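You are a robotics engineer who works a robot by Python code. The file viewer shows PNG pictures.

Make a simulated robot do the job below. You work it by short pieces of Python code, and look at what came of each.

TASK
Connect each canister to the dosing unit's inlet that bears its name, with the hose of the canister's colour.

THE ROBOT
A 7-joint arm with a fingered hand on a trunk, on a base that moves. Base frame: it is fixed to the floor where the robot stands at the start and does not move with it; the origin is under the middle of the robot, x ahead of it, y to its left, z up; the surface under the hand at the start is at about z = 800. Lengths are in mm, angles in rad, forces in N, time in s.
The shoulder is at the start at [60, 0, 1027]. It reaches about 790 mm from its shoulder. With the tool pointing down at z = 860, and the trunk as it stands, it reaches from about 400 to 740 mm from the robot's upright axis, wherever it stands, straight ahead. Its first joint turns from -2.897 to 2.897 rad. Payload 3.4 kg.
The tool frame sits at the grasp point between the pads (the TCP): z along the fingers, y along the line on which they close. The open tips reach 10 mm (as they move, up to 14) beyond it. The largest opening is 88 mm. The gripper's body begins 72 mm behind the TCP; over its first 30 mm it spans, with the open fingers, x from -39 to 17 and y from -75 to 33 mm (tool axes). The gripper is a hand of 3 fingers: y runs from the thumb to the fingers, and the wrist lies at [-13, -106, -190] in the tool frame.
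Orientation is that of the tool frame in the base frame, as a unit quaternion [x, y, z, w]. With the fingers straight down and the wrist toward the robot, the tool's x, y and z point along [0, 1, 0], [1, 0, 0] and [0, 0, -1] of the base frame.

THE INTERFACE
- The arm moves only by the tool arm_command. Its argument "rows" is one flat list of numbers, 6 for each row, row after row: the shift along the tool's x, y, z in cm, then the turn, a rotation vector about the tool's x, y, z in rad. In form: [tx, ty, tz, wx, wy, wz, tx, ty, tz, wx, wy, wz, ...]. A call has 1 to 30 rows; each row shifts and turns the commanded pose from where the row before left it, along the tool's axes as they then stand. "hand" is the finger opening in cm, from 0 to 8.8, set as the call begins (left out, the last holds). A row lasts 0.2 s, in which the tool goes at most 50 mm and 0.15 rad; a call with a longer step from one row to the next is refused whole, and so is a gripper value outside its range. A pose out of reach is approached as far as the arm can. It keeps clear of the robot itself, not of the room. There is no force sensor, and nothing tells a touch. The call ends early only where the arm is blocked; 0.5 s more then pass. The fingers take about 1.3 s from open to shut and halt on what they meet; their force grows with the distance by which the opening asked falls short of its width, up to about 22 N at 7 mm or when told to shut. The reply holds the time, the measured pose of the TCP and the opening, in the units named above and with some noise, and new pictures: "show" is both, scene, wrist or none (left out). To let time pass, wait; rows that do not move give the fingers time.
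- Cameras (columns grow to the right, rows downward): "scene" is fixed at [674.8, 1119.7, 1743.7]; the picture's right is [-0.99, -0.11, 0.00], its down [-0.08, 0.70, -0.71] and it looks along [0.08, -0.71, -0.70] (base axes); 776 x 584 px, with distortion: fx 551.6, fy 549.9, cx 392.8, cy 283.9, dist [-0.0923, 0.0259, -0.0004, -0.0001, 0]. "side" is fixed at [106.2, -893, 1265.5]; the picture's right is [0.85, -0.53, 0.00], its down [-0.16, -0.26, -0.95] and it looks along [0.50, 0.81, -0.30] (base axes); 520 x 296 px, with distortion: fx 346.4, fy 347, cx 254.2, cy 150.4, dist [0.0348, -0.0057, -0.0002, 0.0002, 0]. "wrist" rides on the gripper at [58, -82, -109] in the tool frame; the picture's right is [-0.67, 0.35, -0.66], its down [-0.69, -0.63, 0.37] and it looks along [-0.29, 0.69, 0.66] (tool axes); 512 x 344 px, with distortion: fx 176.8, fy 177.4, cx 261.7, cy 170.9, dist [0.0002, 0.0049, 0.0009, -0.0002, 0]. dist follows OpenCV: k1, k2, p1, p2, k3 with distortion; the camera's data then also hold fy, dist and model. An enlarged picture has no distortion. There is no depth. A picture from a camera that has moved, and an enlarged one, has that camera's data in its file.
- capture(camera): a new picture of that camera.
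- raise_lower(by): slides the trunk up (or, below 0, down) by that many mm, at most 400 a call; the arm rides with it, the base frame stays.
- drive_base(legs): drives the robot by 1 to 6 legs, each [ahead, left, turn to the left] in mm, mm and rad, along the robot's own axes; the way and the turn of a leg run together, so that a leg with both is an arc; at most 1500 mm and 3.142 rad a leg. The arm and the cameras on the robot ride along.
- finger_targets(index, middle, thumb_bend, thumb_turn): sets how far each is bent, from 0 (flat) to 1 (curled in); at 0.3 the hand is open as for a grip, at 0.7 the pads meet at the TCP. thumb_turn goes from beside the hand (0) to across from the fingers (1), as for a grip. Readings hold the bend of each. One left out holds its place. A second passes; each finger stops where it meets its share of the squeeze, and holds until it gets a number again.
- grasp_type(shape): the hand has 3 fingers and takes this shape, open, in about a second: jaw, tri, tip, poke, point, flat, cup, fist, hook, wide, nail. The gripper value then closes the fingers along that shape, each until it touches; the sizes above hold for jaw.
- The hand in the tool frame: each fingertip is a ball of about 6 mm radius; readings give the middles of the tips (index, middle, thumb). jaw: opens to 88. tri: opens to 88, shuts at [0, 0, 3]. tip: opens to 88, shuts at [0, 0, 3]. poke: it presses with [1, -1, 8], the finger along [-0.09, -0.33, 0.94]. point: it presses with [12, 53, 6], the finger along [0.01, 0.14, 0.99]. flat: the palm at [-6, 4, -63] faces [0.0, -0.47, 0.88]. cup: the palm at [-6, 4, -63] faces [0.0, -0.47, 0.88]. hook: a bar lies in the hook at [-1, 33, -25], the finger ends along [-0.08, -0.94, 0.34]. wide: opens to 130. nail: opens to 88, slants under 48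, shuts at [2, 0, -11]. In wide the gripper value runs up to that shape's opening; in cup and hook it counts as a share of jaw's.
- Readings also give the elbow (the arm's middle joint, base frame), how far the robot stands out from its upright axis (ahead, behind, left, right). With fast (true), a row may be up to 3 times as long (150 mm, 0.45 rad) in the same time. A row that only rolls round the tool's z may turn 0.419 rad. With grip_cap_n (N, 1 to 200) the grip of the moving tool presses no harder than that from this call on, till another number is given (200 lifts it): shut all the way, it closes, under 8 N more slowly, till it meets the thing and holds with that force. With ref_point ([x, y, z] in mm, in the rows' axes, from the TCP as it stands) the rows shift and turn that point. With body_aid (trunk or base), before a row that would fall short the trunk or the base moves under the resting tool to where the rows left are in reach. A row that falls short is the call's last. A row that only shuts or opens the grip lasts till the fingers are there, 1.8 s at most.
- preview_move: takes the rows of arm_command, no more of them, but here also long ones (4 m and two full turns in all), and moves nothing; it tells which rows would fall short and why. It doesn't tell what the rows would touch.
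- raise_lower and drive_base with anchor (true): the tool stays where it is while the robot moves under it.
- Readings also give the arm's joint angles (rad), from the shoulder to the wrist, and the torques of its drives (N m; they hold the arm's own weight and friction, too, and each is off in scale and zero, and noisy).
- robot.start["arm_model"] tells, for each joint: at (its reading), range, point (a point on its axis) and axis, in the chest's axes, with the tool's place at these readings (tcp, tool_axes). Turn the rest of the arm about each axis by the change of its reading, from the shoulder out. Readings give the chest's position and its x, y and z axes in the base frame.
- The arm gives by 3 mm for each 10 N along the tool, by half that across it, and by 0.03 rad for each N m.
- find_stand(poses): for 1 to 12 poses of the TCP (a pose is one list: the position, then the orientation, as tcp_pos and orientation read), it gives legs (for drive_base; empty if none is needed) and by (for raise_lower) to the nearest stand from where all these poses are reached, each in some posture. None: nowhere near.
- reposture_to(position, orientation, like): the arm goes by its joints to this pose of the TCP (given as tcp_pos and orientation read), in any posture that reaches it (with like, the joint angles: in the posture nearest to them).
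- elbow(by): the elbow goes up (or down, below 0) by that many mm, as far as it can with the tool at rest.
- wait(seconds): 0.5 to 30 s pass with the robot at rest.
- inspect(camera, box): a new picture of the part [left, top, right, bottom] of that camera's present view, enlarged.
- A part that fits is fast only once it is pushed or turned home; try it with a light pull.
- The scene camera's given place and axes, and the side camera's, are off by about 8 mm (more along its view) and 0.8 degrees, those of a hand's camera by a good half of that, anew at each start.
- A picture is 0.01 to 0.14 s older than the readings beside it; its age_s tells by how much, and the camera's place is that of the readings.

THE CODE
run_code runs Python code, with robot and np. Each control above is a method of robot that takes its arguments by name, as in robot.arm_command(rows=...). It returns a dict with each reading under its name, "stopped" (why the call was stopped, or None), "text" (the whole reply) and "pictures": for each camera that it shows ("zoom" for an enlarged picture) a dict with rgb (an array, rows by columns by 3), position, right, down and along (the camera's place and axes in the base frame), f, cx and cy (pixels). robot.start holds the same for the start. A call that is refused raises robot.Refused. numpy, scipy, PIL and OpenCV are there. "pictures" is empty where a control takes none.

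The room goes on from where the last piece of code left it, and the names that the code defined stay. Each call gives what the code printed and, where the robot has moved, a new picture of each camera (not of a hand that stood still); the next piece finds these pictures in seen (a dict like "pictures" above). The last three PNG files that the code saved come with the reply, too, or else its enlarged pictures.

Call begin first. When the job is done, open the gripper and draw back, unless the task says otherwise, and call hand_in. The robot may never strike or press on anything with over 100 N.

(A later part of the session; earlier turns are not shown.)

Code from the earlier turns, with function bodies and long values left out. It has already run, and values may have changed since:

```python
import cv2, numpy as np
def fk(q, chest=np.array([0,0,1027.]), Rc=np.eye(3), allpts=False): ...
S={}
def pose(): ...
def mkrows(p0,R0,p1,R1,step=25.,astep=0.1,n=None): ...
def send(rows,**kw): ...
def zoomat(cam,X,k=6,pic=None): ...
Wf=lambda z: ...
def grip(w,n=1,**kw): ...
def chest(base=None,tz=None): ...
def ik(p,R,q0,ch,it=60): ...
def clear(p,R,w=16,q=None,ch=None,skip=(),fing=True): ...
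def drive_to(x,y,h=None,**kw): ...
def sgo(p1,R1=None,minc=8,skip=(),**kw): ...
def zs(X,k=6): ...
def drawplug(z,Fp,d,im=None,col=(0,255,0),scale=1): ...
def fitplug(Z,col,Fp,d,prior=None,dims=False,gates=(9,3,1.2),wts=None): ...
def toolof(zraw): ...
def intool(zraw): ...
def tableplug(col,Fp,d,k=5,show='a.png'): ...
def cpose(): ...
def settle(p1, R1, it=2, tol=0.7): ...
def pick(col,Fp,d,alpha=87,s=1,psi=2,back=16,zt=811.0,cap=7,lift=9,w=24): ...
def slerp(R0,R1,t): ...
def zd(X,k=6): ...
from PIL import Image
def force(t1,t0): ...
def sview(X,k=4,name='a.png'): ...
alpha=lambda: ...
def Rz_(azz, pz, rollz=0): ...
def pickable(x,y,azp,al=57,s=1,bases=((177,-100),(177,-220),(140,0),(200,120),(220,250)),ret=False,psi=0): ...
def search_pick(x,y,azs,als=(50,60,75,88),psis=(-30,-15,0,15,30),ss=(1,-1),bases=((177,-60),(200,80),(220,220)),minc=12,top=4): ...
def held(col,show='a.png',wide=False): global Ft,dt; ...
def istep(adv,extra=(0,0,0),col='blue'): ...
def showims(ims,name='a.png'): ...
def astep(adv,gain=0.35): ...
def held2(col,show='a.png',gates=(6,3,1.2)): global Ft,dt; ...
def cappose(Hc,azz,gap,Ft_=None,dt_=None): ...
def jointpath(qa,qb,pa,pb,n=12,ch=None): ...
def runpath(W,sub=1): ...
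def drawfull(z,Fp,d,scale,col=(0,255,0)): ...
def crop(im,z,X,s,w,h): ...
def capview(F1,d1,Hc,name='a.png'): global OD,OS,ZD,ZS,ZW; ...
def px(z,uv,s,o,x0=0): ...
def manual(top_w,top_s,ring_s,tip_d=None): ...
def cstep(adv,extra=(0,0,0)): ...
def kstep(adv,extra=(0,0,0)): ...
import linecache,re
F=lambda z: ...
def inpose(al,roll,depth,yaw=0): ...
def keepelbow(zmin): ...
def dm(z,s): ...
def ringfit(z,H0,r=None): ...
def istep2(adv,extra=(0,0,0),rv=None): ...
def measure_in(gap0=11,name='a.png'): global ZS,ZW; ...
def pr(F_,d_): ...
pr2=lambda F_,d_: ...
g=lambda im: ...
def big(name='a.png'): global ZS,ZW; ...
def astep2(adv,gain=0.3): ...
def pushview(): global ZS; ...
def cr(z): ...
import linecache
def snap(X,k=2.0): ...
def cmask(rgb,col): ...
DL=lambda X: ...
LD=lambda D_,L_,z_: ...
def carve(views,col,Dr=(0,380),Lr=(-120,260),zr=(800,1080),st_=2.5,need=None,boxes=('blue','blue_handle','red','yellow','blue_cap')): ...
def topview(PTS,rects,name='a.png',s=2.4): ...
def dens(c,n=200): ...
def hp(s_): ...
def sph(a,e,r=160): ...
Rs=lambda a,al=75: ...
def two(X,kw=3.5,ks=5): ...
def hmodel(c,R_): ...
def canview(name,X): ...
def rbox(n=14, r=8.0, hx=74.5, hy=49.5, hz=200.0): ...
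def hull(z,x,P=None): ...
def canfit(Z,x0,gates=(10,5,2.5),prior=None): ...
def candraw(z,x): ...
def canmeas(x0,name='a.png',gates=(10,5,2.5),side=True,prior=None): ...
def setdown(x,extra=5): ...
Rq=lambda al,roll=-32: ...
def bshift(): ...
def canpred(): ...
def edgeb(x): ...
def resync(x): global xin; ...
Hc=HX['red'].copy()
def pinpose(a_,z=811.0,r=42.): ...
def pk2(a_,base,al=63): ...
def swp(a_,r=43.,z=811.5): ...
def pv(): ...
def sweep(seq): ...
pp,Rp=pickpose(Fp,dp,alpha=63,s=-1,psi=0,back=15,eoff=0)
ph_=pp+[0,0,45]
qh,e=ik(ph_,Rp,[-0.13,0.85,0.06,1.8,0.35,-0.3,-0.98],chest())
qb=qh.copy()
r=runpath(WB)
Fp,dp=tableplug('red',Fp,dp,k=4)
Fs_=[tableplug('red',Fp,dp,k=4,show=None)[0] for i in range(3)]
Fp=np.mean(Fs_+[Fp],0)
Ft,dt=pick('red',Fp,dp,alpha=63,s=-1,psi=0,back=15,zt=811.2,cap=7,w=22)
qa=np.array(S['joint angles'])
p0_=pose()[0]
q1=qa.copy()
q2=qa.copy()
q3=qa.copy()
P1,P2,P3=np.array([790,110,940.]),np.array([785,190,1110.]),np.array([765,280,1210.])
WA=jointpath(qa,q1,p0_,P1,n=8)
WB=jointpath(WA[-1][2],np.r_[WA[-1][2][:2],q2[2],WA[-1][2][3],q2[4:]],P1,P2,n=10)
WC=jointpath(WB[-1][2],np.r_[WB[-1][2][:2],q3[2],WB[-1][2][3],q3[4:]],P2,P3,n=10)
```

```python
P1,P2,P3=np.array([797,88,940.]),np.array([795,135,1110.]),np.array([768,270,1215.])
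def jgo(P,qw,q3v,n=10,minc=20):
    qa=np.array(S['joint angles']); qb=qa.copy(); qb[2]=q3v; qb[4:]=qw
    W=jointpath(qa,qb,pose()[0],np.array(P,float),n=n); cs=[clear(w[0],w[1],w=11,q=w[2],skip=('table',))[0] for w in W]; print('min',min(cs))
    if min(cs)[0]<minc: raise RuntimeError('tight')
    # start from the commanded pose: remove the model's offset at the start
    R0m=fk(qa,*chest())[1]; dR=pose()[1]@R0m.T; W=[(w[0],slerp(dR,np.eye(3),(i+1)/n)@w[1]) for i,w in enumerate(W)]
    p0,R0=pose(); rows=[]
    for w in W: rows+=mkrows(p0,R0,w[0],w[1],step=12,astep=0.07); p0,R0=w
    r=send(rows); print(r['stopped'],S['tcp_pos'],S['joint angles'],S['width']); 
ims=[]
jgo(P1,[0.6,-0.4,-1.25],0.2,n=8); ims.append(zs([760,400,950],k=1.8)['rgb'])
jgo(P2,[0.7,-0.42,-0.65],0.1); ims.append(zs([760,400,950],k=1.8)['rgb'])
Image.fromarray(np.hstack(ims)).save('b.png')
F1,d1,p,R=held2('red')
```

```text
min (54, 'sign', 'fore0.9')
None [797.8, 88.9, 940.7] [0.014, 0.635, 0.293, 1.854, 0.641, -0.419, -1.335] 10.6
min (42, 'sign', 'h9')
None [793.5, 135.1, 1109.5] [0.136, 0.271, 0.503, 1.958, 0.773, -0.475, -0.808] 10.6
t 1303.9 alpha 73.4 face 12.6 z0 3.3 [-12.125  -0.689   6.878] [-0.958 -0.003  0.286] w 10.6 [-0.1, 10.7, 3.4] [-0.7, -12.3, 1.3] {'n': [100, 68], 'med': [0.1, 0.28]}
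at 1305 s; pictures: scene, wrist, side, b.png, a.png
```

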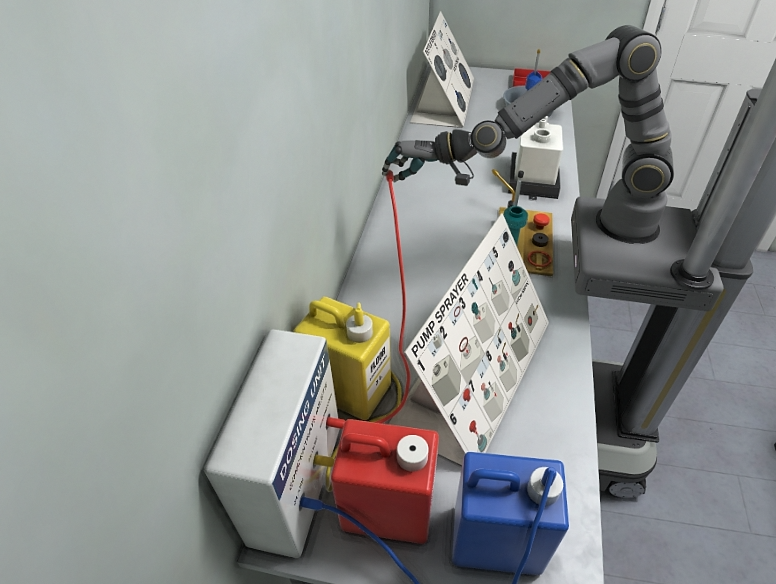

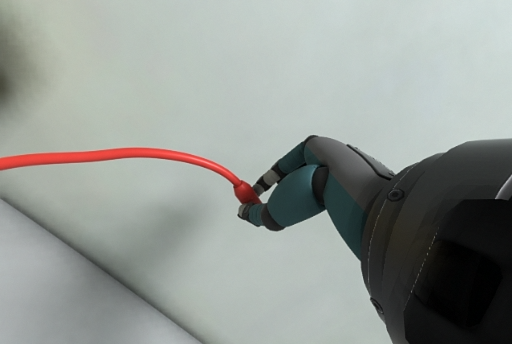

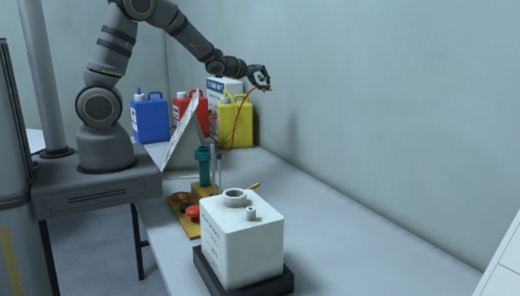

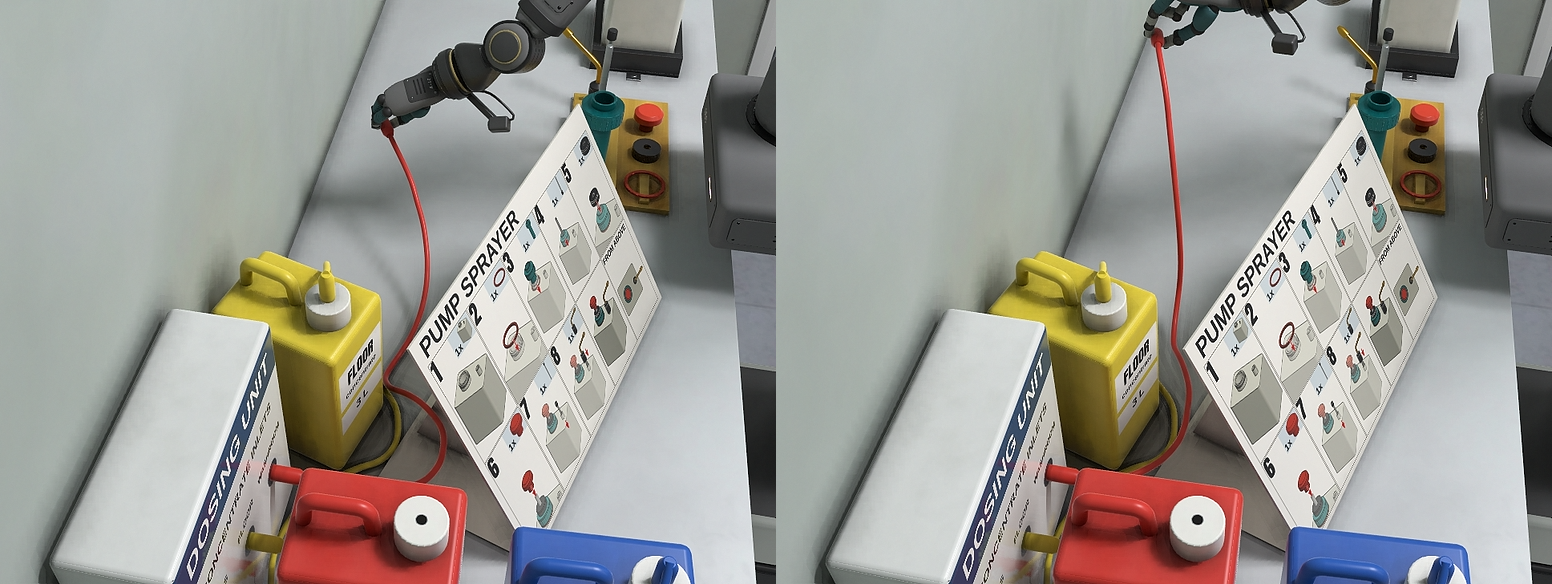

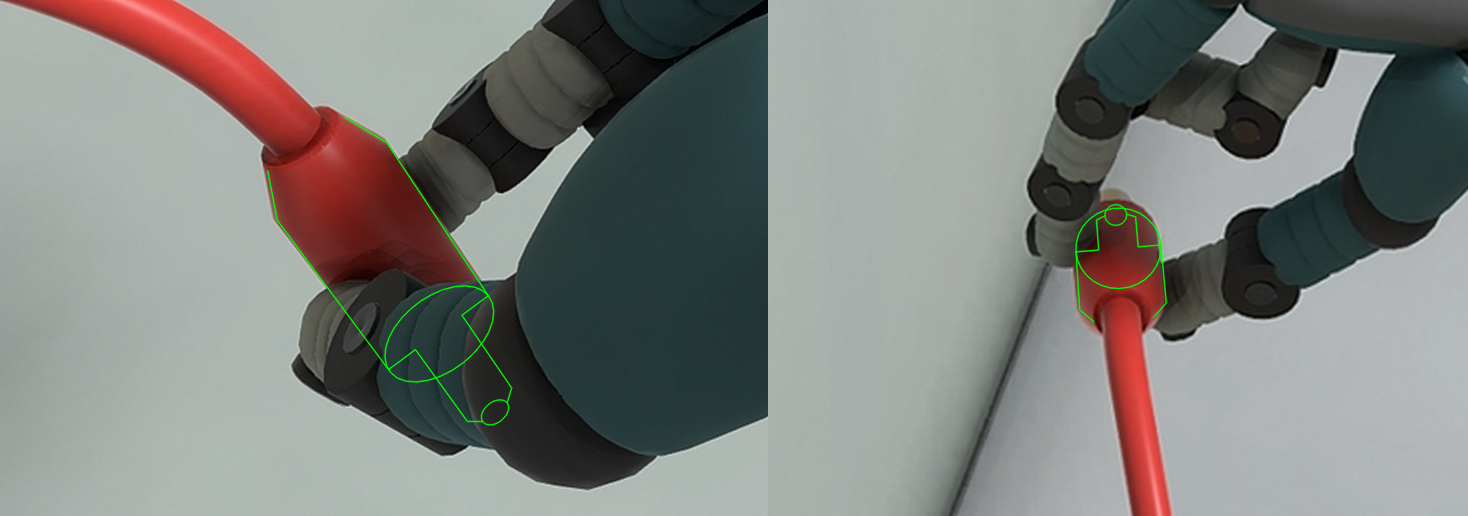

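```python
p,R=cpose(); print(R,R@dt)
ZD=zd(p+[0,40,-30],k=6); ZD2=zd([770,380,980],k=3)
Image.fromarray(np.hstack([drawplug(ZD,F1,d1,scale=1.8),cv2.resize(ZD2['rgb'],None,fx=1.8,fy=1.8,interpolation=cv2.INTER_CUBIC)])).save('a.png')
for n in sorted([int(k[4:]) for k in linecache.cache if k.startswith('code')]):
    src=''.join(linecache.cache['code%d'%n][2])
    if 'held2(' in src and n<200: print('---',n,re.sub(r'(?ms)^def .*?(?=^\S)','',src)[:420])
```

```text
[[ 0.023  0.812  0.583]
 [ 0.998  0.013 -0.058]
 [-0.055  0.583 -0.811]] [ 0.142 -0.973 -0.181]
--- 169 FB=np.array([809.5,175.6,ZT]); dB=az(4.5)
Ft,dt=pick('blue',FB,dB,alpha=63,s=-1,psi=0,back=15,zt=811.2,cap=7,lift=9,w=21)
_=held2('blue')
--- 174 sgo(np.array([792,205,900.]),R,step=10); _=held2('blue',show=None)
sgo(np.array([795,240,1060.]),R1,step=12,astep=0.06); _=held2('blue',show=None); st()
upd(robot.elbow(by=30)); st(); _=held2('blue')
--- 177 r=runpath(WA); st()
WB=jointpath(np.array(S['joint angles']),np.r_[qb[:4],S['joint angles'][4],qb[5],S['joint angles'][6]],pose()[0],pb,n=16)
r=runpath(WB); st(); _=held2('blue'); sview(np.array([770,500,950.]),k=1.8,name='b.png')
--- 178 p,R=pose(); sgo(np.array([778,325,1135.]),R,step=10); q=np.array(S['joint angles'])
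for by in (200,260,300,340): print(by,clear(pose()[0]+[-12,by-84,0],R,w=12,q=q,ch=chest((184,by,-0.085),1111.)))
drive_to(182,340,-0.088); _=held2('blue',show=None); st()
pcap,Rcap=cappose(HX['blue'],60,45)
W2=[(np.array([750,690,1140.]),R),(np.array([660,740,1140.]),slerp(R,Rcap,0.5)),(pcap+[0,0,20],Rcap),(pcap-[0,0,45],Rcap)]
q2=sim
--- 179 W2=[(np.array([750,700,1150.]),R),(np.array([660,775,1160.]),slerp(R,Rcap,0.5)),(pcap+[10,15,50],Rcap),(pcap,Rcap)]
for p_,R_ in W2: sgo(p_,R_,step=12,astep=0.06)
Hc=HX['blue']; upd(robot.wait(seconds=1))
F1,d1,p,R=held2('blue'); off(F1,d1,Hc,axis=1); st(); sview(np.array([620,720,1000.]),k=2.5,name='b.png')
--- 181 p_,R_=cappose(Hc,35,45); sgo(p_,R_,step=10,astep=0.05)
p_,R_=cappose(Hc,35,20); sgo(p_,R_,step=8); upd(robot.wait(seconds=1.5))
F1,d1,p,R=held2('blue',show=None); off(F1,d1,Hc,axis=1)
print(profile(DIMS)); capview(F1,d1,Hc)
at 1307 s; pictures: a.png
```

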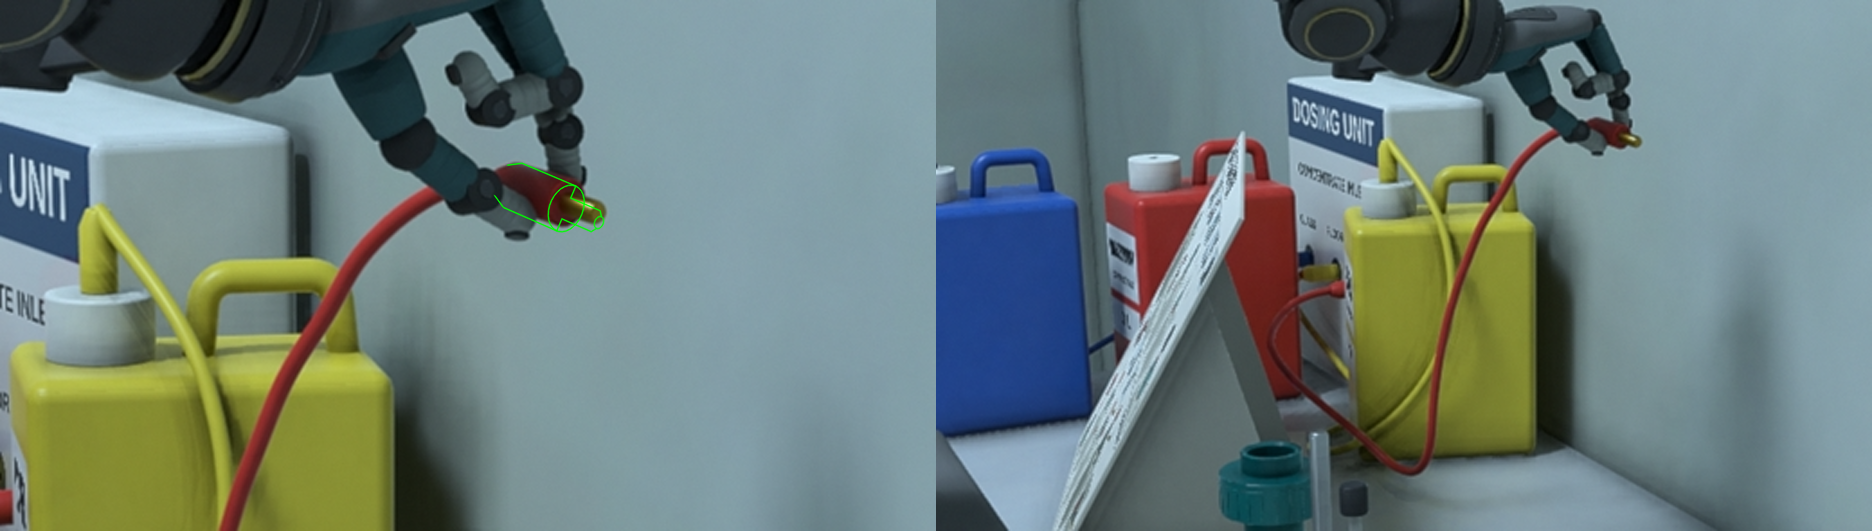

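```python
al=np.radians(77); dt_=np.array([-np.sin(al),0,np.cos(al)]); Ft_=np.array([0,-0.7,3.3])+12.6*dt_
KK=[((178,50),(790,180,1220),(0,-35,-90),[-0.2,0.2,0.1,1.7,0.5,-0.5,-0.6]),
    ((178,50),(785,270,1300),(3,-15,-100),[-0.4,0.2,0.0,1.7,0.2,-0.5,-0.4]),
    ((200,200),(780,470,1330),(5,-10,-145),[-0.5,0.2,0.0,1.5,-0.3,-0.3,-0.9]),
    ((215,300),(760,600,1340),(8,-10,-190),[-0.5,0.2,0.0,1.5,-0.5,0.1,-1.4]),
    ((220,380),(735,700,1310),(18,-10,-245),[-0.6,0.1,0.0,1.5,-0.6,0.5,-2.0]),
    ((220,380),(710,750,1240),(30,-12,-300),[-0.8,0.2,0.0,1.5,-1.2,0.8,-2.4]),
    ((220,380),(698,735,1130),(45,-13,-360),[-1.0,0.4,0.0,1.7,-1.8,0.9,-2.7])]
for b,P_,a_,q0 in KK:
    ch=chest((b[0],b[1],-0.09),1113.); R_=Rz_(*a_); q,e=ik(np.array(P_,float),R_,q0,ch); print(b,P_,a_,round(e,3),np.round(q,2),clear(np.array(P_,float),R_,w=11,q=q,ch=ch)[0])
for b in [(200,335),(220,380),(250,450)]:
  ch=chest((b[0],b[1],-0.09),1113.)
  for azz in (35,45,55,65):
    for q3 in (0,0.5):
        p_,R_=cappose(Hc,azz,-11,Ft_,dt_); q,e=ik(p_,R_,[-1+q3*0.8,0.4,q3,2.0,-1.9,0.9,-2.6],ch,it=80)
        print(b,azz,round(e,3),np.round(q,2),clear(p_,R_,w=12,q=q,ch=ch,skip=('red_cap','red_handle'))[:2])
```

```text
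(178, 50) (790, 180, 1220) (0, -35, -90) 0.001 [-0.28  0.14  0.17  1.95  0.61 -0.66 -0.54] (109, 'wall', 'f1')
(178, 50) (785, 270, 1300) (3, -15, -100) 0.0 [-0.56  0.23  0.03  1.81  0.4  -0.9  -0.57] (124, 'wall', 'f1')
(200, 200) (780, 470, 1330) (5, -10, -145) 0.001 [-0.46  0.11  0.09  1.74 -0.31 -0.51 -0.68] (150, 'wall', 'f1')
(215, 300) (760, 600, 1340) (8, -10, -190) 0.0 [ 0.36  0.15  1.07  1.49  0.48  0.31 -2.24] (181, 'wall', 'f2')
(220, 380) (735, 700, 1310) (18, -10, -245) 0.0 [-0.62  0.21  0.17  1.21 -0.06  0.9  -2.5 ] (214, 'wall', 'f2')
(220, 380) (710, 750, 1240) (30, -12, -300) 0.0 [-0.9   0.33  0.18  1.31 -0.78  1.03 -2.76] (171, 'red_handle', 'f7')
(220, 380) (698, 735, 1130) (45, -13, -360) 0.001 [-1.05  0.34  0.01  1.99 -1.98  0.93 -2.46] (73, 'bplug', 'h4')
(200, 335) 35 0.0 [-1.08  0.73  0.05  1.7  -1.85  1.13 -2.42] [(6, 'bplug', 'h5'), (14, 'blue_cap', 'h5')]
(200, 335) 35 0.0 [-0.77  0.78  0.44  1.7  -2.02  1.31 -2.49] [(6, 'bplug', 'h5'), (14, 'blue_cap', 'h5')]
(200, 335) 45 0.0 [-1.05  0.65  0.01  1.84 -2.09  1.   -2.28] [(27, 'red', 'f4'), (31, 'blue', 'h3')]
(200, 335) 45 0.0 [-0.71  0.7   0.42  1.84 -2.21  1.16 -2.4 ] [(27, 'red', 'f4'), (31, 'blue', 'h3')]
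(200, 335) 55 0.0 [-0.98  0.6  -0.01  1.93 -2.38  0.9  -2.12] [(27, 'red', 'f4'), (42, 'blue', 'h6')]
(200, 335) 55 0.0 [-0.63  0.64  0.4   1.93 -2.44  1.02 -2.28] [(27, 'red', 'f4'), (42, 'blue', 'h6')]
(200, 335) 65 0.0 [-0.88  0.57 -0.01  1.98 -2.72  0.84 -1.94] [(27, 'red', 'f4'), (41, 'sign', 'h0')]
(200, 335) 65 0.0 [-0.52  0.61  0.4   1.98 -2.73  0.91 -2.15] [(27, 'red', 'f4'), (41, 'sign', 'h0')]
(220, 380) 35 0.0 [-1.07  0.59  0.04  1.94 -1.91  1.15 -2.3 ] [(6, 'bplug', 'h5'), (14, 'blue_cap', 'h5')]
(220, 380) 35 0.0 [-0.72  0.64  0.43  1.94 -2.04  1.32 -2.37] [(6, 'bplug', 'h5'), (14, 'blue_cap', 'h5')]
(220, 380) 45 0.0 [-1.03  0.53  0.    2.06 -2.16  1.04 -2.17] [(27, 'red', 'f4'), (31, 'blue', 'h3')]
(220, 380) 45 0.0 [-0.66  0.57  0.4   2.06 -2.24  1.18 -2.28] [(27, 'red', 'f4'), (31, 'blue', 'h3')]
(220, 380) 55 0.0 [-0.96  0.48 -0.02  2.14 -2.47  0.96 -2.02] [(27, 'red', 'f4'), (42, 'blue', 'h6')]
(220, 380) 55 0.0 [-0.57  0.52  0.39  2.14 -2.51  1.06 -2.17] [(27, 'red', 'f4'), (42, 'blue', 'h6')]
(220, 380) 65 0.0 [-0.85  0.46 -0.03  2.18 -2.82  0.91 -1.85] [(27, 'red', 'f4'), (41, 'sign', 'h0')]
(220, 380) 65 0.0 [-0.45  0.49  0.39  2.18 -2.82  0.96 -2.04] [(27, 'red', 'f4'), (41, 'sign', 'h0')]
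(250, 450) 35 0.0 [-1.05  0.41  0.01  2.27 -2.    1.18 -2.14] [(6, 'bplug', 'h5'), (14, 'blue_cap', 'h5')]
(250, 450) 35 0.0 [-0.65  0.45  0.43  2.27 -2.07  1.31 -2.21] [(6, 'bplug', 'h5'), (14, 'blue_cap', 'h5')]
(250, 450) 45 0.0 [-0.99  0.36 -0.02  2.37 -2.28  1.1  -2.02] [(27, 'red', 'f4'), (31, 'blue', 'h3')]
(250, 450) 45 0.0 [-0.57  0.39  0.41  2.37 -2.33  1.2  -2.12] [(27, 'red', 'f4'), (31, 'blue', 'h3')]
(250, 450) 55 0.0 [-0.91  0.32 -0.06  2.44 -2.62  1.04 -1.88] [(27, 'red', 'f4'), (42, 'blue', 'h6')]
(250, 450) 55 0.0 [-0.47  0.34  0.38  2.44 -2.63  1.1  -2.01] [(27, 'red', 'f4'), (42, 'blue', 'h6')]
(250, 450) 65 0.17 [-0.77  0.31 -0.07  2.46 -2.84  1.02 -1.74] [(27, 'red', 'f4'), (41, 'sign', 'h0')]
(250, 450) 65 0.167 [-0.36  0.33  0.34  2.46 -2.84  1.04 -1.88] [(27, 'red', 'f4'), (41, 'sign', 'h0')]
at 1307 s; pictures: none, as the robot has not moved
```

```python
grip(0,n=1,grip_cap_n=10)
sgo(np.array([790,180,1220.]),Rz_(0,-35,-90),minc=30,step=12,astep=0.06); print(S['joint angles'])
sgo(np.array([785,270,1300.]),Rz_(3,-15,-105),minc=30,step=12,astep=0.06); print(S['joint angles'],S['width'])
def held3(show='a.png',wide=(0,-.2,.2,-.4,.4)):
    # wrist-only fit with the plug's axis through the pinch
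    global Ft,dt
    if S['width']<4: raise RuntimeError('plug lost')
    y0=0.5*(S['fingertips'][0][1]+S['fingertips'][2][1]); c=np.array([0,y0,3.3]); a0=(Ft-c)@dt
    pic=robot.capture(camera='wrist')['pictures']['wrist']; p,R=toolof(pic)
    zt=intool(zoomat('wrist',p+R@np.array([5,0,3.]),k=4.5,pic=Wf(pic)))
    pr=lambda F_,d_:[(F_[1]-F_[0]*d_[1]/d_[0]-y0)*3,d_[1]*15,(F_[2]-F_[0]*d_[2]/d_[0]-3.3)*0.5]
    best=None; al0=np.arctan2(dt[0],dt[2])
    for da in wide:
        d0=np.array([np.sin(al0+da),0,np.cos(al0+da)])
        try: F1,d1,i1=fitplug([zt],'red',c+a0*d0,d0,gates=(5,1.5),prior=pr)
        except Exception as ex: continue
        sc_=i1['n'][0]-300*i1['med'][0]-10*max(0,abs((F1-c)@d1-a0)-1.5)
        if best is None or sc_>best[0]: best=(sc_,F1,d1,i1)
    _,Ft,dt,i1=best
    print('t',S['clock'],'alpha %.1f side %.1f face %.1f z0 %.1f'%(np.degrees(np.arctan2(-dt[0],dt[2])),np.degrees(np.arcsin(dt[1])),(Ft-c)@dt,Ft[2]-Ft[0]*dt[2]/dt[0]),'w',S['width'],S['fingertips'][0],S['fingertips'][2],i1)
    if show:
        Fw,dw=p+R@Ft,R@dt; zd_=zd(Fw-10*dw,k=6); b,_=crop(drawplug(zd_,Fw,dw,scale=2.2),zd_,Fw-10*dw,2.2,600,516)
        Image.fromarray(np.hstack([drawplug(zt,Ft,dt,scale=1.5)[:516],b])).save(show)
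held3()
```

```text
path clearance (91, 'sign', 'h9', np.float64(0.08)) ik 0.0006 [ 0.11  0.15  0.58  1.96  0.61 -0.68 -0.6 ]
[0.098, 0.152, 0.569, 1.958, 0.618, -0.686, -0.597]
path clearance (111, 'wall', 'f1', np.float64(0.08)) ik 0.0008 [-0.01  0.24  0.62  1.83  0.3  -0.89 -0.7 ]
[0.042, 0.251, 0.665, 1.833, 0.274, -0.895, -0.7] 11.6
t 1316.1 alpha 92.7 side -0.2 face 12.7 z0 2.9 w 11.6 [-0.1, 10.7, 3.4] [-0.7, -12.3, 1.3] {'n': [100], 'med': [0.12]}
at 1319 s; pictures: scene, wrist, side, a.png
```

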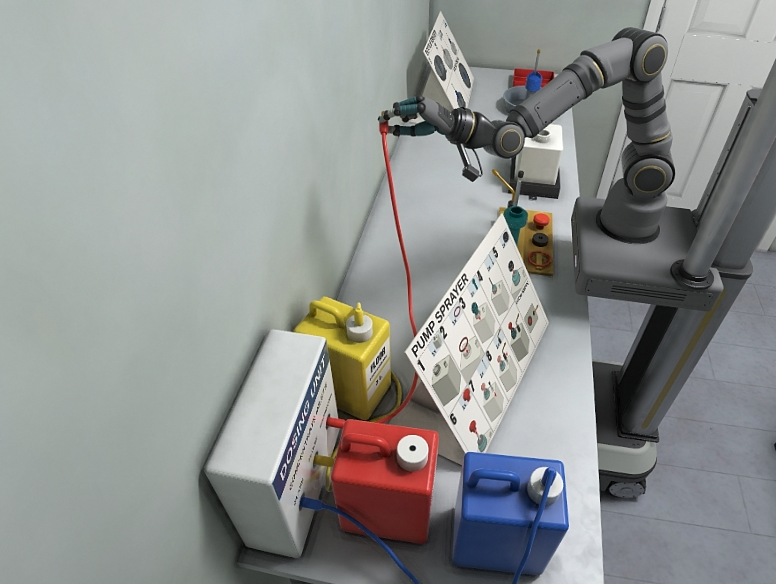

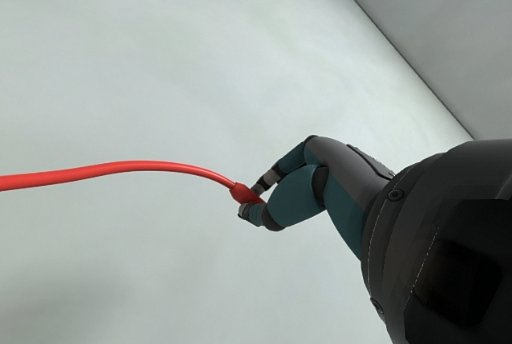

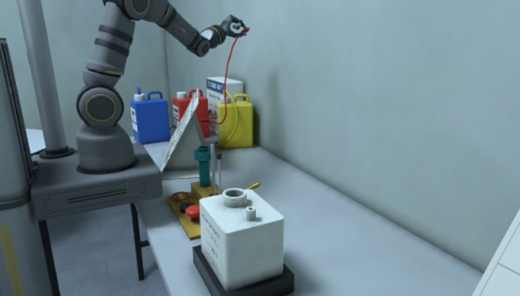

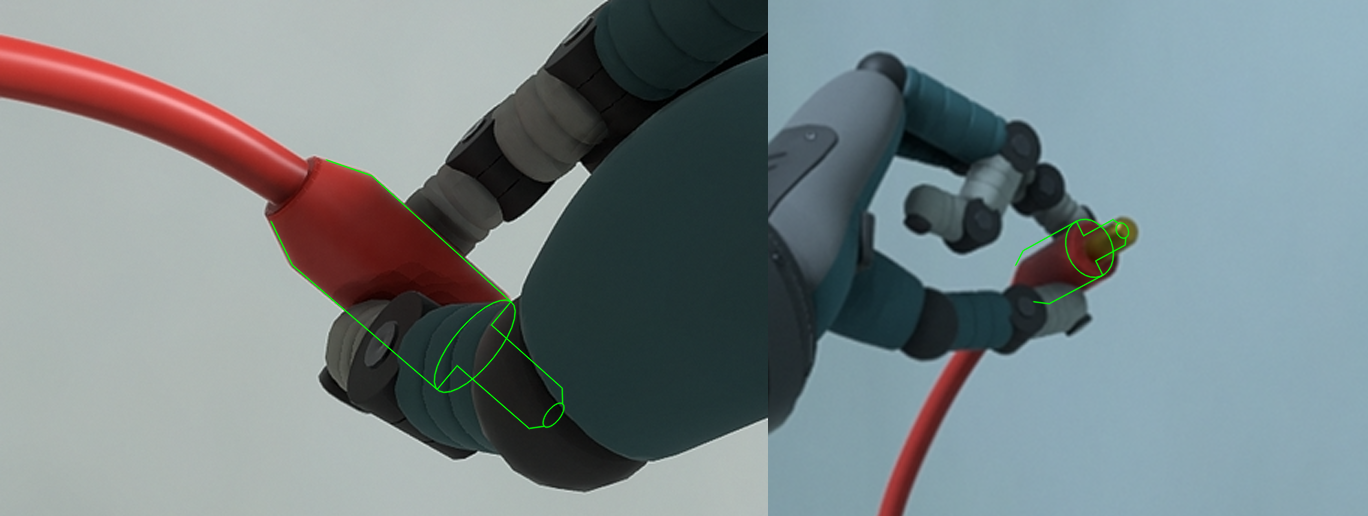

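```python
sgo(np.array([780,330,1350.]),Rz_(3,3,-125),minc=30,step=12,astep=0.06); print(S['joint angles'],S['elbow'])
drive_to(200,190,-0.09); held3(show=None)
sgo(np.array([775,520,1390.]),Rz_(5,12,-165),minc=30,step=12,astep=0.06); print(S['joint angles'],S['elbow'])
held3()
```

```text
path clearance (126, 'wall', 'f1', np.float64(0.08)) ik 0.0006 [-0.08  0.36  0.63  1.67 -0.02 -0.97 -0.97]
[-0.089, 0.367, 0.62, 1.656, -0.017, -0.96, -0.974] [359.3, 68.1, 1344.2]
base [203.8, 194.3, -0.089] tcp [803.7, 469.7, 1349.8]
t 1324.7 alpha 95.2 side 0.0 face 12.8 z0 2.6 w 11.6 [-0.1, 10.7, 3.4] [-0.7, -12.3, 1.3] {'n': [111], 'med': [0.08]}
path clearance (129, 'wall', 'f2', np.float64(0.08)) ik 0.0009 [-0.16  0.23  0.57  1.55 -0.32 -0.52 -1.29]
[-0.176, 0.246, 0.553, 1.541, -0.325, -0.515, -1.288] [352.8, 213.4, 1358.5]
t 1330.1 alpha 87.1 side 0.2 face 12.4 z0 2.6 w 11.7 [-0.1, 10.7, 3.4] [-0.7, -12.3, 1.3] {'n': [97], 'med': [0.06]}
at 1330 s; pictures: scene, wrist, side, a.png
```

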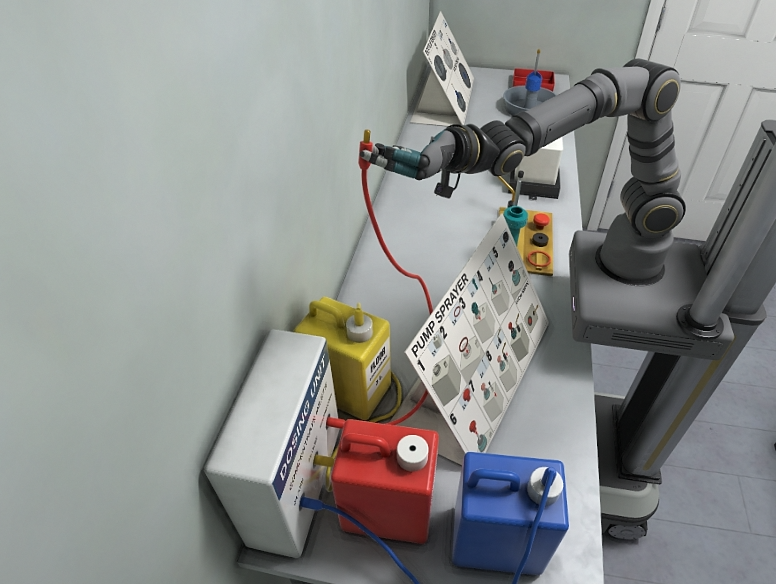

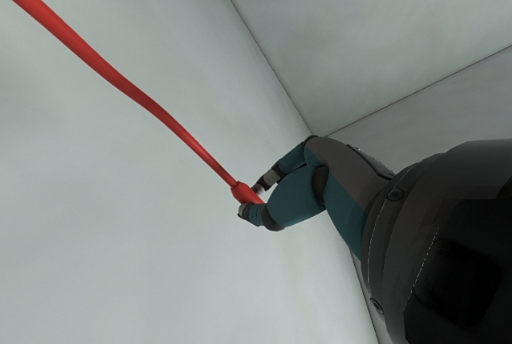

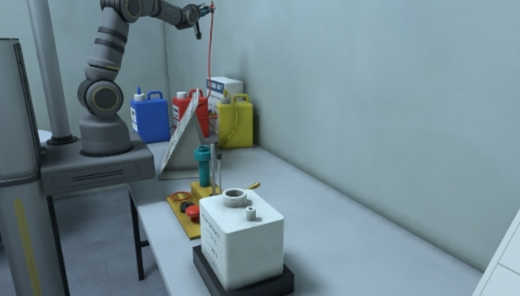

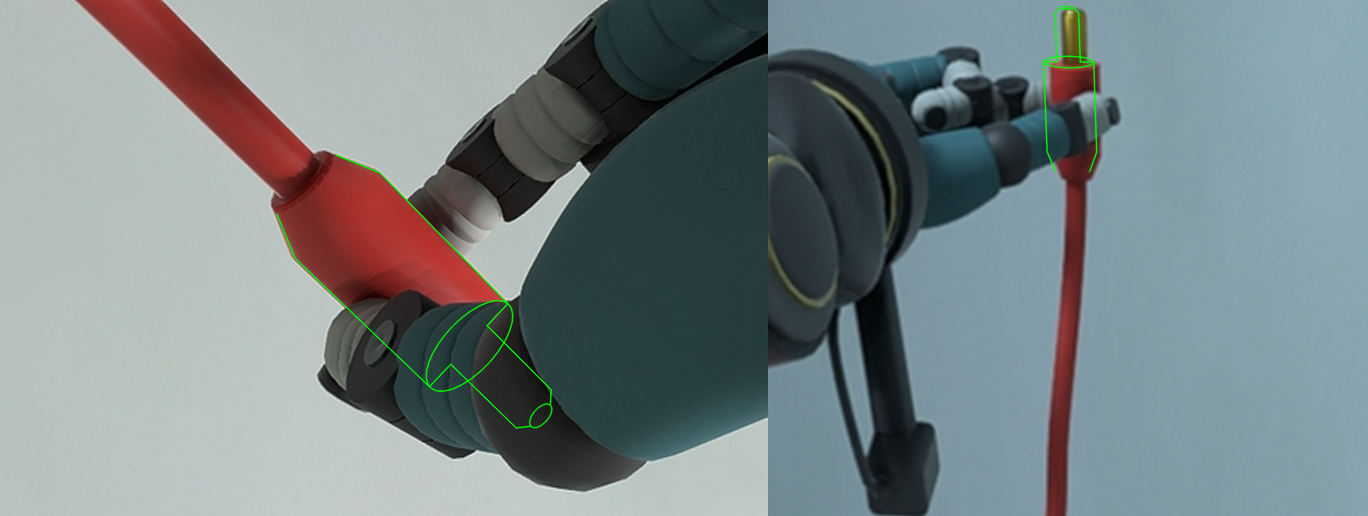

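```python
drive_to(218,310,-0.09); held3(show=None)
def jprev(segs):
    qa=np.array(S['joint angles']); pa=pose()[0]
    for P_,qw,q3v in segs:
        qb=qa.copy(); qb[2]=q3v; qb[4:]=qw; W=jointpath(qa,qb,pa,np.array(P_,float),n=4)
        for w in W:
            z_=w[1][:,2]; print(np.round(w[0]),np.round(w[2],2),'z az %.0f pitch %.0f'%(np.degrees(np.arctan2(z_[1],z_[0])),np.degrees(np.arcsin(z_[2]))),'x',np.round(w[1][:,0],2),clear(w[0],w[1],w=11,q=w[2])[0])
        qa,pa=W[-1][2],W[-1][0]
print(S['joint angles'])
jprev([((775,690,1420),[-0.4,0.25,-1.75],0.4),((740,750,1360),[-0.55,0.75,-2.35],0.3),((715,770,1270),[-1.15,0.9,-2.6],0.2),((700,745,1160),[-2.1,0.95,-2.4],0.1)])
```

```text
base [218.1, 309.0, -0.092] tcp [791.2, 637.1, 1391.3]
t 1331.6 alpha 87.1 side 0.2 face 12.4 z0 2.6 w 11.7 [-0.1, 10.7, 3.4] [-0.7, -12.3, 1.3] {'n': [97], 'med': [0.05]}
[-0.176, 0.246, 0.553, 1.541, -0.325, -0.515, -1.288]
[ 787.  650. 1398.] [-0.25  0.23  0.51  1.46 -0.34 -0.32 -1.4 ] z az 5 pitch 12 x [ 0.2   0.1  -0.97] (159, 'wall', 'f2')
[ 783.  664. 1406.] [-0.33  0.24  0.48  1.37 -0.36 -0.13 -1.52] z az 5 pitch 12 x [ 0.22 -0.07 -0.97] (164, 'wall', 'f2')
[ 779.  677. 1413.] [-0.42  0.27  0.44  1.25 -0.38  0.06 -1.63] z az 6 pitch 12 x [ 0.23 -0.23 -0.95] (170, 'wall', 'f2')
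[ 775.  690. 1420.] [-0.52  0.32  0.4   1.1  -0.4   0.25 -1.75] z az 8 pitch 12 x [ 0.24 -0.37 -0.9 ] (175, 'wall', 'f2')
[ 766.  705. 1405.] [-0.59  0.35  0.38  1.06 -0.44  0.38 -1.9 ] z az 11 pitch 12 x [ 0.28 -0.54 -0.79] (185, 'wall', 'f2')
[ 758.  720. 1390.] [-0.66  0.39  0.35  1.01 -0.48  0.5  -2.05] z az 15 pitch 12 x [ 0.33 -0.68 -0.65] (196, 'wall', 'f0')
[ 749.  735. 1375.] [-0.73  0.43  0.32  0.94 -0.51  0.62 -2.2 ] z az 20 pitch 11 x [ 0.39 -0.78 -0.49] (205, 'wall', 'f0')
[ 740.  750. 1360.] [-0.8   0.49  0.3   0.86 -0.55  0.75 -2.35] z az 25 pitch 9 x [ 0.44 -0.84 -0.31] (215, 'wall', 'f0')
[ 734.  755. 1338.] [-0.85  0.49  0.28  0.93 -0.7   0.79 -2.41] z az 28 pitch 9 x [ 0.48 -0.88 -0.07] (220, 'wall', 'f0')
[ 728.  760. 1315.] [-0.91  0.49  0.25  0.99 -0.85  0.82 -2.48] z az 31 pitch 8 x [ 0.49 -0.85  0.17] (225, 'wall', 'f0')
[ 721.  765. 1292.] [-0.96  0.5   0.22  1.06 -1.    0.86 -2.54] z az 35 pitch 6 x [ 0.49 -0.77  0.4 ] (208, 'blue_handle', 'h0')
[ 715.  770. 1270.] [-1.    0.52  0.2   1.13 -1.15  0.9  -2.6 ] z az 38 pitch 3 x [ 0.46 -0.65  0.61] (190, 'red_handle', 'f7')
[ 711.  764. 1242.] [-1.03  0.5   0.18  1.29 -1.39  0.91 -2.55] z az 40 pitch 2 x [ 0.37 -0.49  0.79] (166, 'red_handle', 'f7')
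[ 708.  758. 1215.] [-1.04  0.5   0.15  1.45 -1.62  0.92 -2.5 ] z az 43 pitch 1 x [ 0.27 -0.31  0.91] (138, 'bplug', 'h4')
[ 704.  751. 1188.] [-1.04  0.49  0.12  1.6  -1.86  0.94 -2.45] z az 47 pitch -1 x [ 0.16 -0.12  0.98] (104, 'bplug', 'h5')
[ 700.  745. 1160.] [-1.03  0.5   0.1   1.73 -2.1   0.95 -2.4 ] z az 51 pitch -4 x [0.05 0.06 1.  ] (83, 'bplug', 'h5')
at 1332 s; pictures: scene, wrist, side, 2820_zoom.png
```

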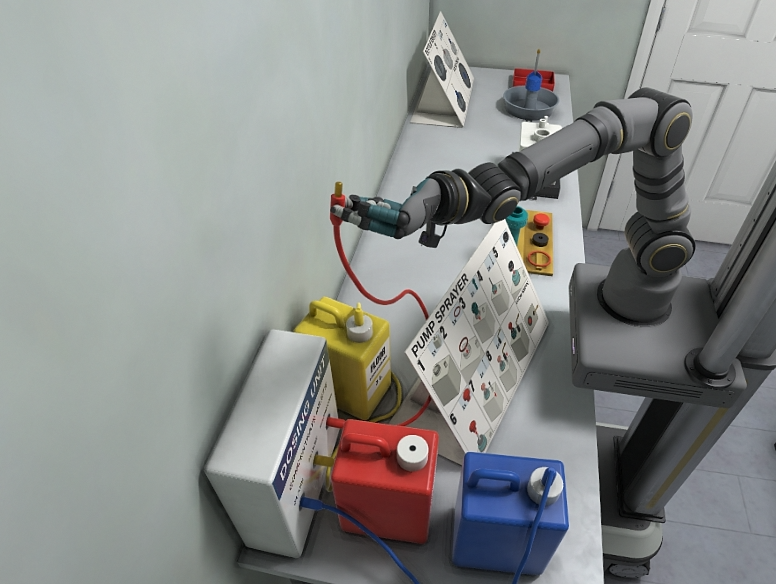

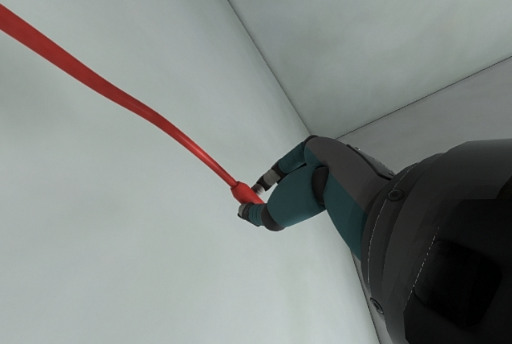

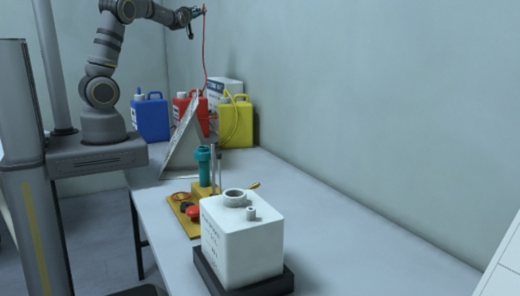

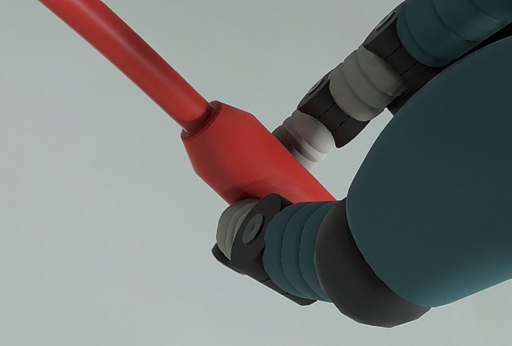

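```python
import inspect as _i
segs=[((775,690,1420),[-0.4,0.25,-1.75],0.4),((740,750,1360),[-0.55,0.75,-2.35],0.3),((715,770,1270),[-1.15,0.9,-2.6],0.2),((700,745,1160),[-2.1,0.95,-2.4],0.1)]
jgo(*segs[0],n=10)
held3()
```

```text
min (155, 'wall', 'f2')
None [774.5, 688.6, 1419.3] [-0.463, 0.332, 0.473, 1.107, -0.485, 0.246, -1.688] 8.7
t 1335.1 alpha 88.1 side -0.1 face 13.2 z0 3.3 w 8.7 [0.1, 10.6, 3.4] [-0.7, -12.3, 1.3] {'n': [93], 'med': [0.07]}
at 1335 s; pictures: scene, wrist, side, a.png
```

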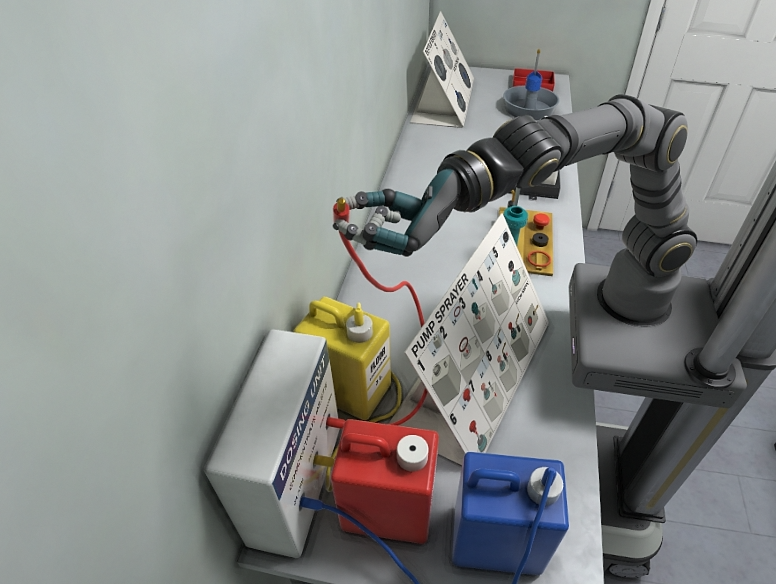

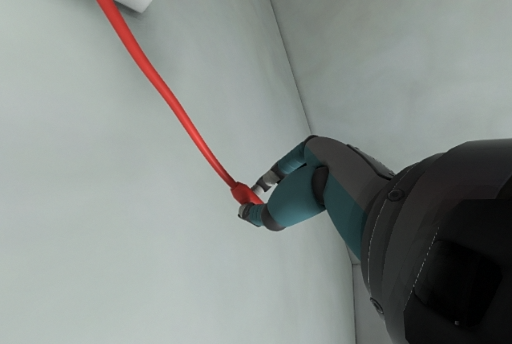

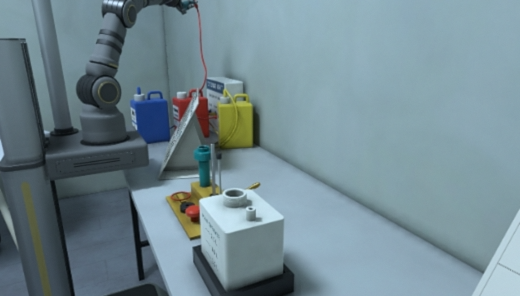

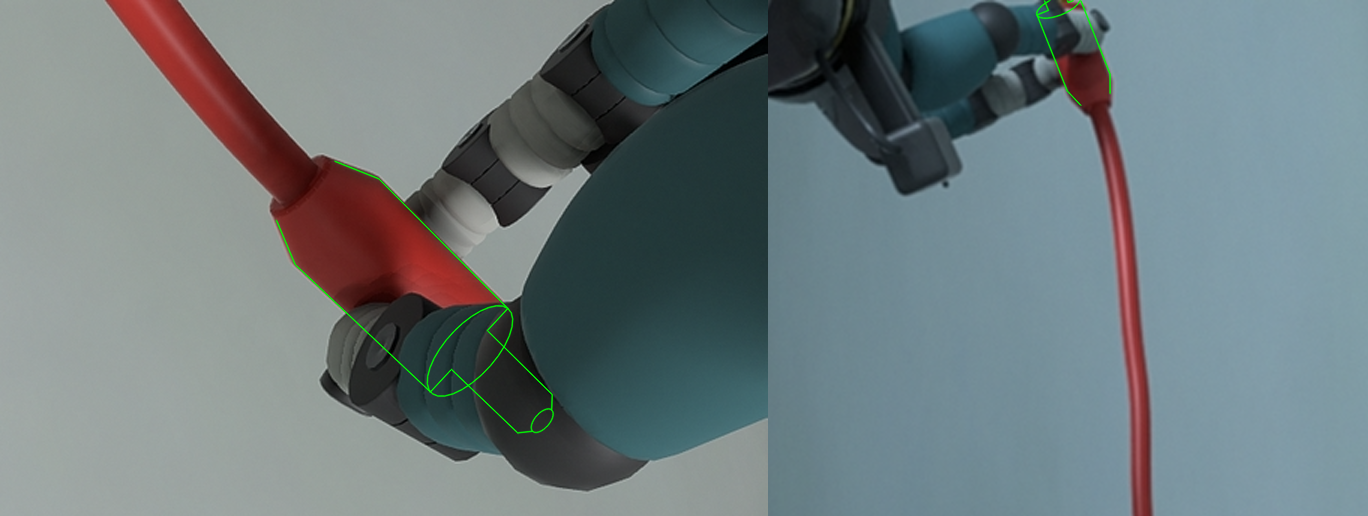

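```python
jgo(*segs[1],n=12)
held3()
```

```text
min (179, 'wall', 'f2')
None [739.3, 749.0, 1359.8] [-0.668, 0.518, 0.55, 0.853, -0.726, 0.789, -2.299] 9.8
t 1339.7 alpha 84.7 side 0.3 face 11.7 z0 3.2 w 9.8 [0.6, 9.9, 3.5] [1.1, -12.9, 1.6] {'n': [95], 'med': [0.05]}
at 1341 s; pictures: scene, wrist, side, a.png
```

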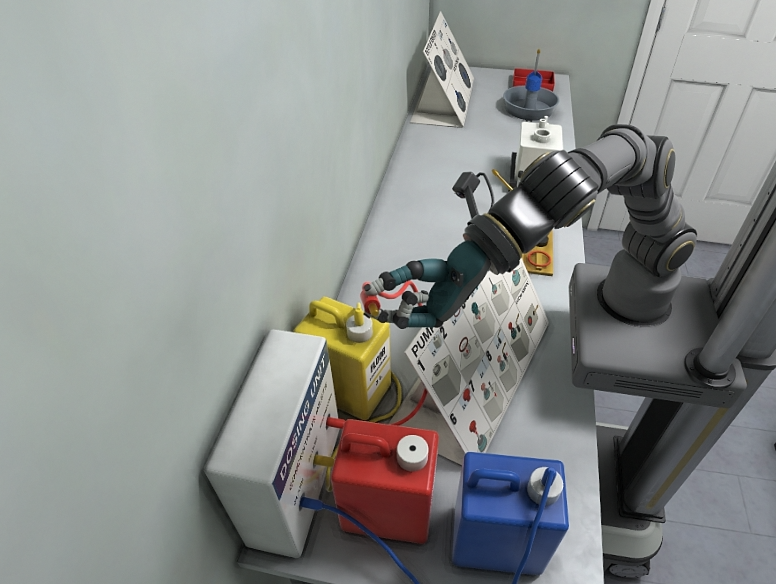

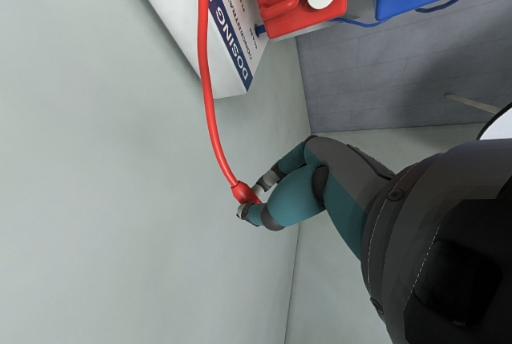

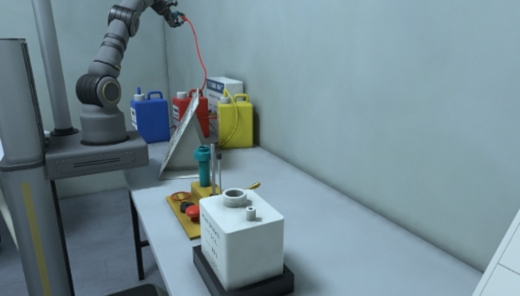

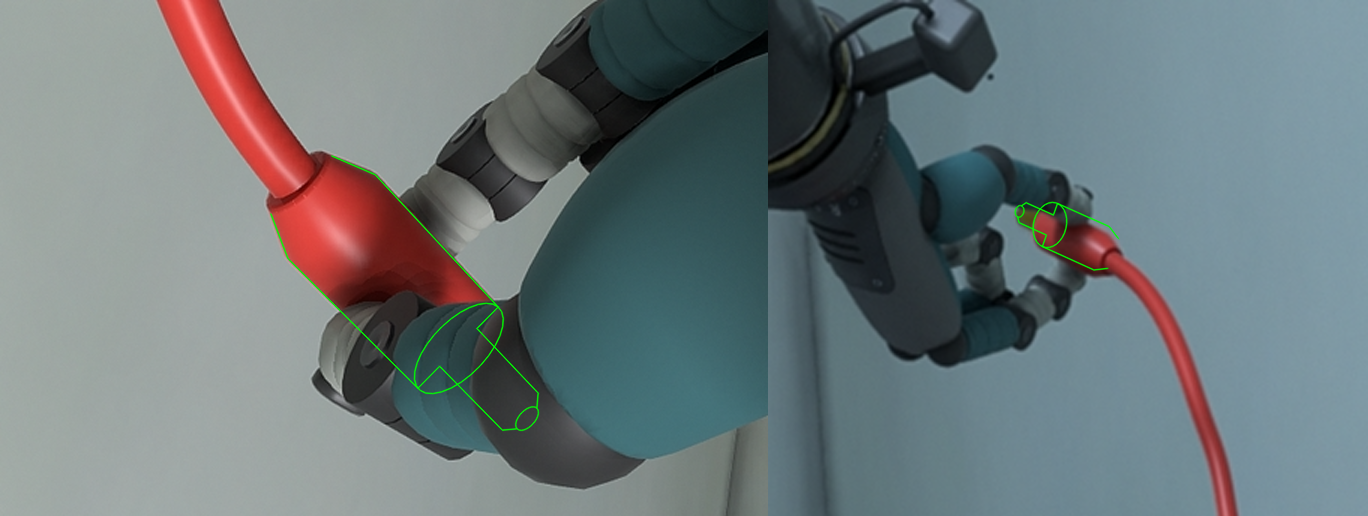

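```python
X=np.array([740,580,1020.])
a=zs(X,k=3.5)['rgb'] if 'k' in _i.signature(zs).parameters else zs(X)['rgb']
b=zd(X,k=5)['rgb']
b=cv2.resize(b,None,fx=a.shape[0]/b.shape[0],fy=a.shape[0]/b.shape[0],interpolation=cv2.INTER_CUBIC)
Image.fromarray(np.hstack([a,b])).save('a.png'); print(a.shape,b.shape)
```

```text
(584, 776, 3) (584, 1029, 3)
at 1341 s; pictures: a.png
```

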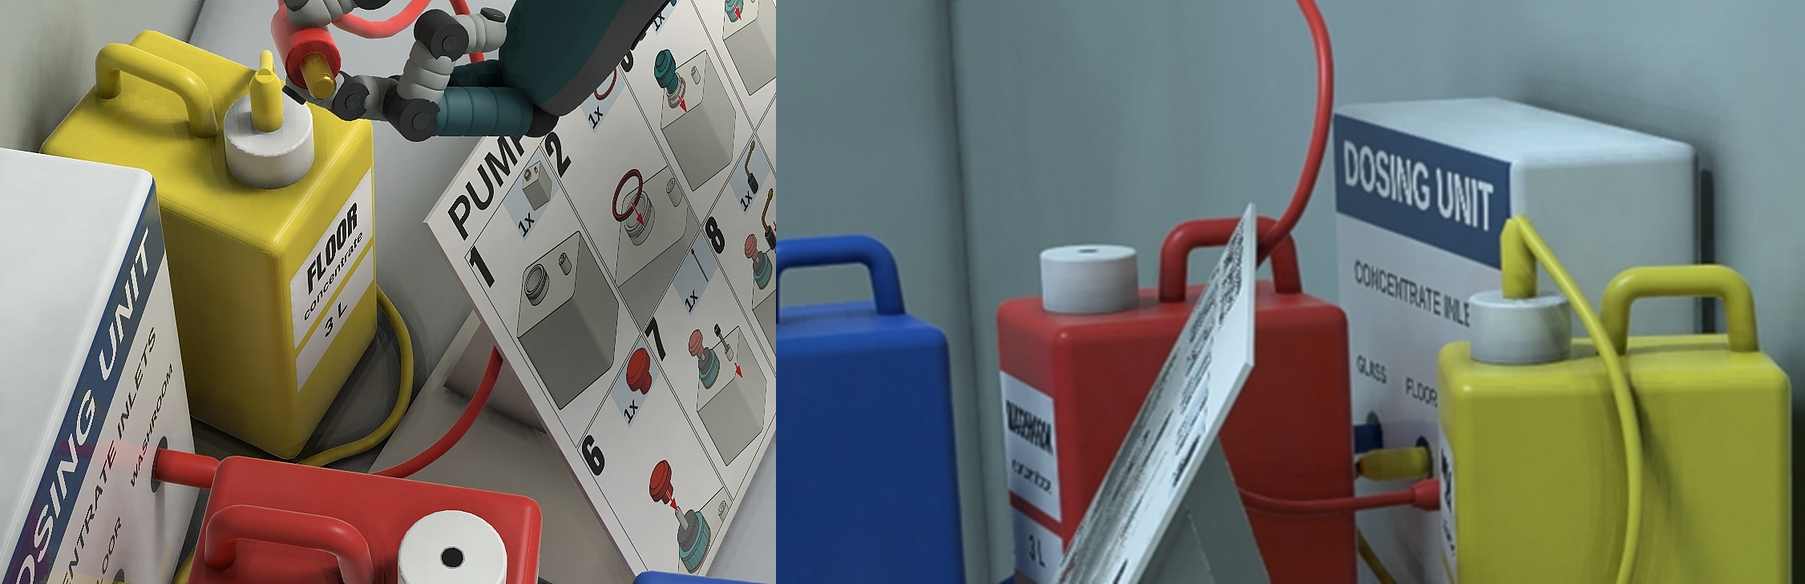

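```python
jgo(*segs[2],n=12)
held3()
```

```text
min (190, 'red_handle', 'f7')
None [714.9, 770.7, 1268.5] [-0.909, 0.538, 0.353, 1.119, -1.23, 0.942, -2.583] 9.1
t 1346.3 alpha 73.5 side 0.7 face 13.3 z0 3.7 w 9.1 [0.3, 10.4, 3.6] [-0.8, -11.8, 1.9] {'n': [98], 'med': [0.06]}
at 1349 s; pictures: scene, wrist, side, a.png
```

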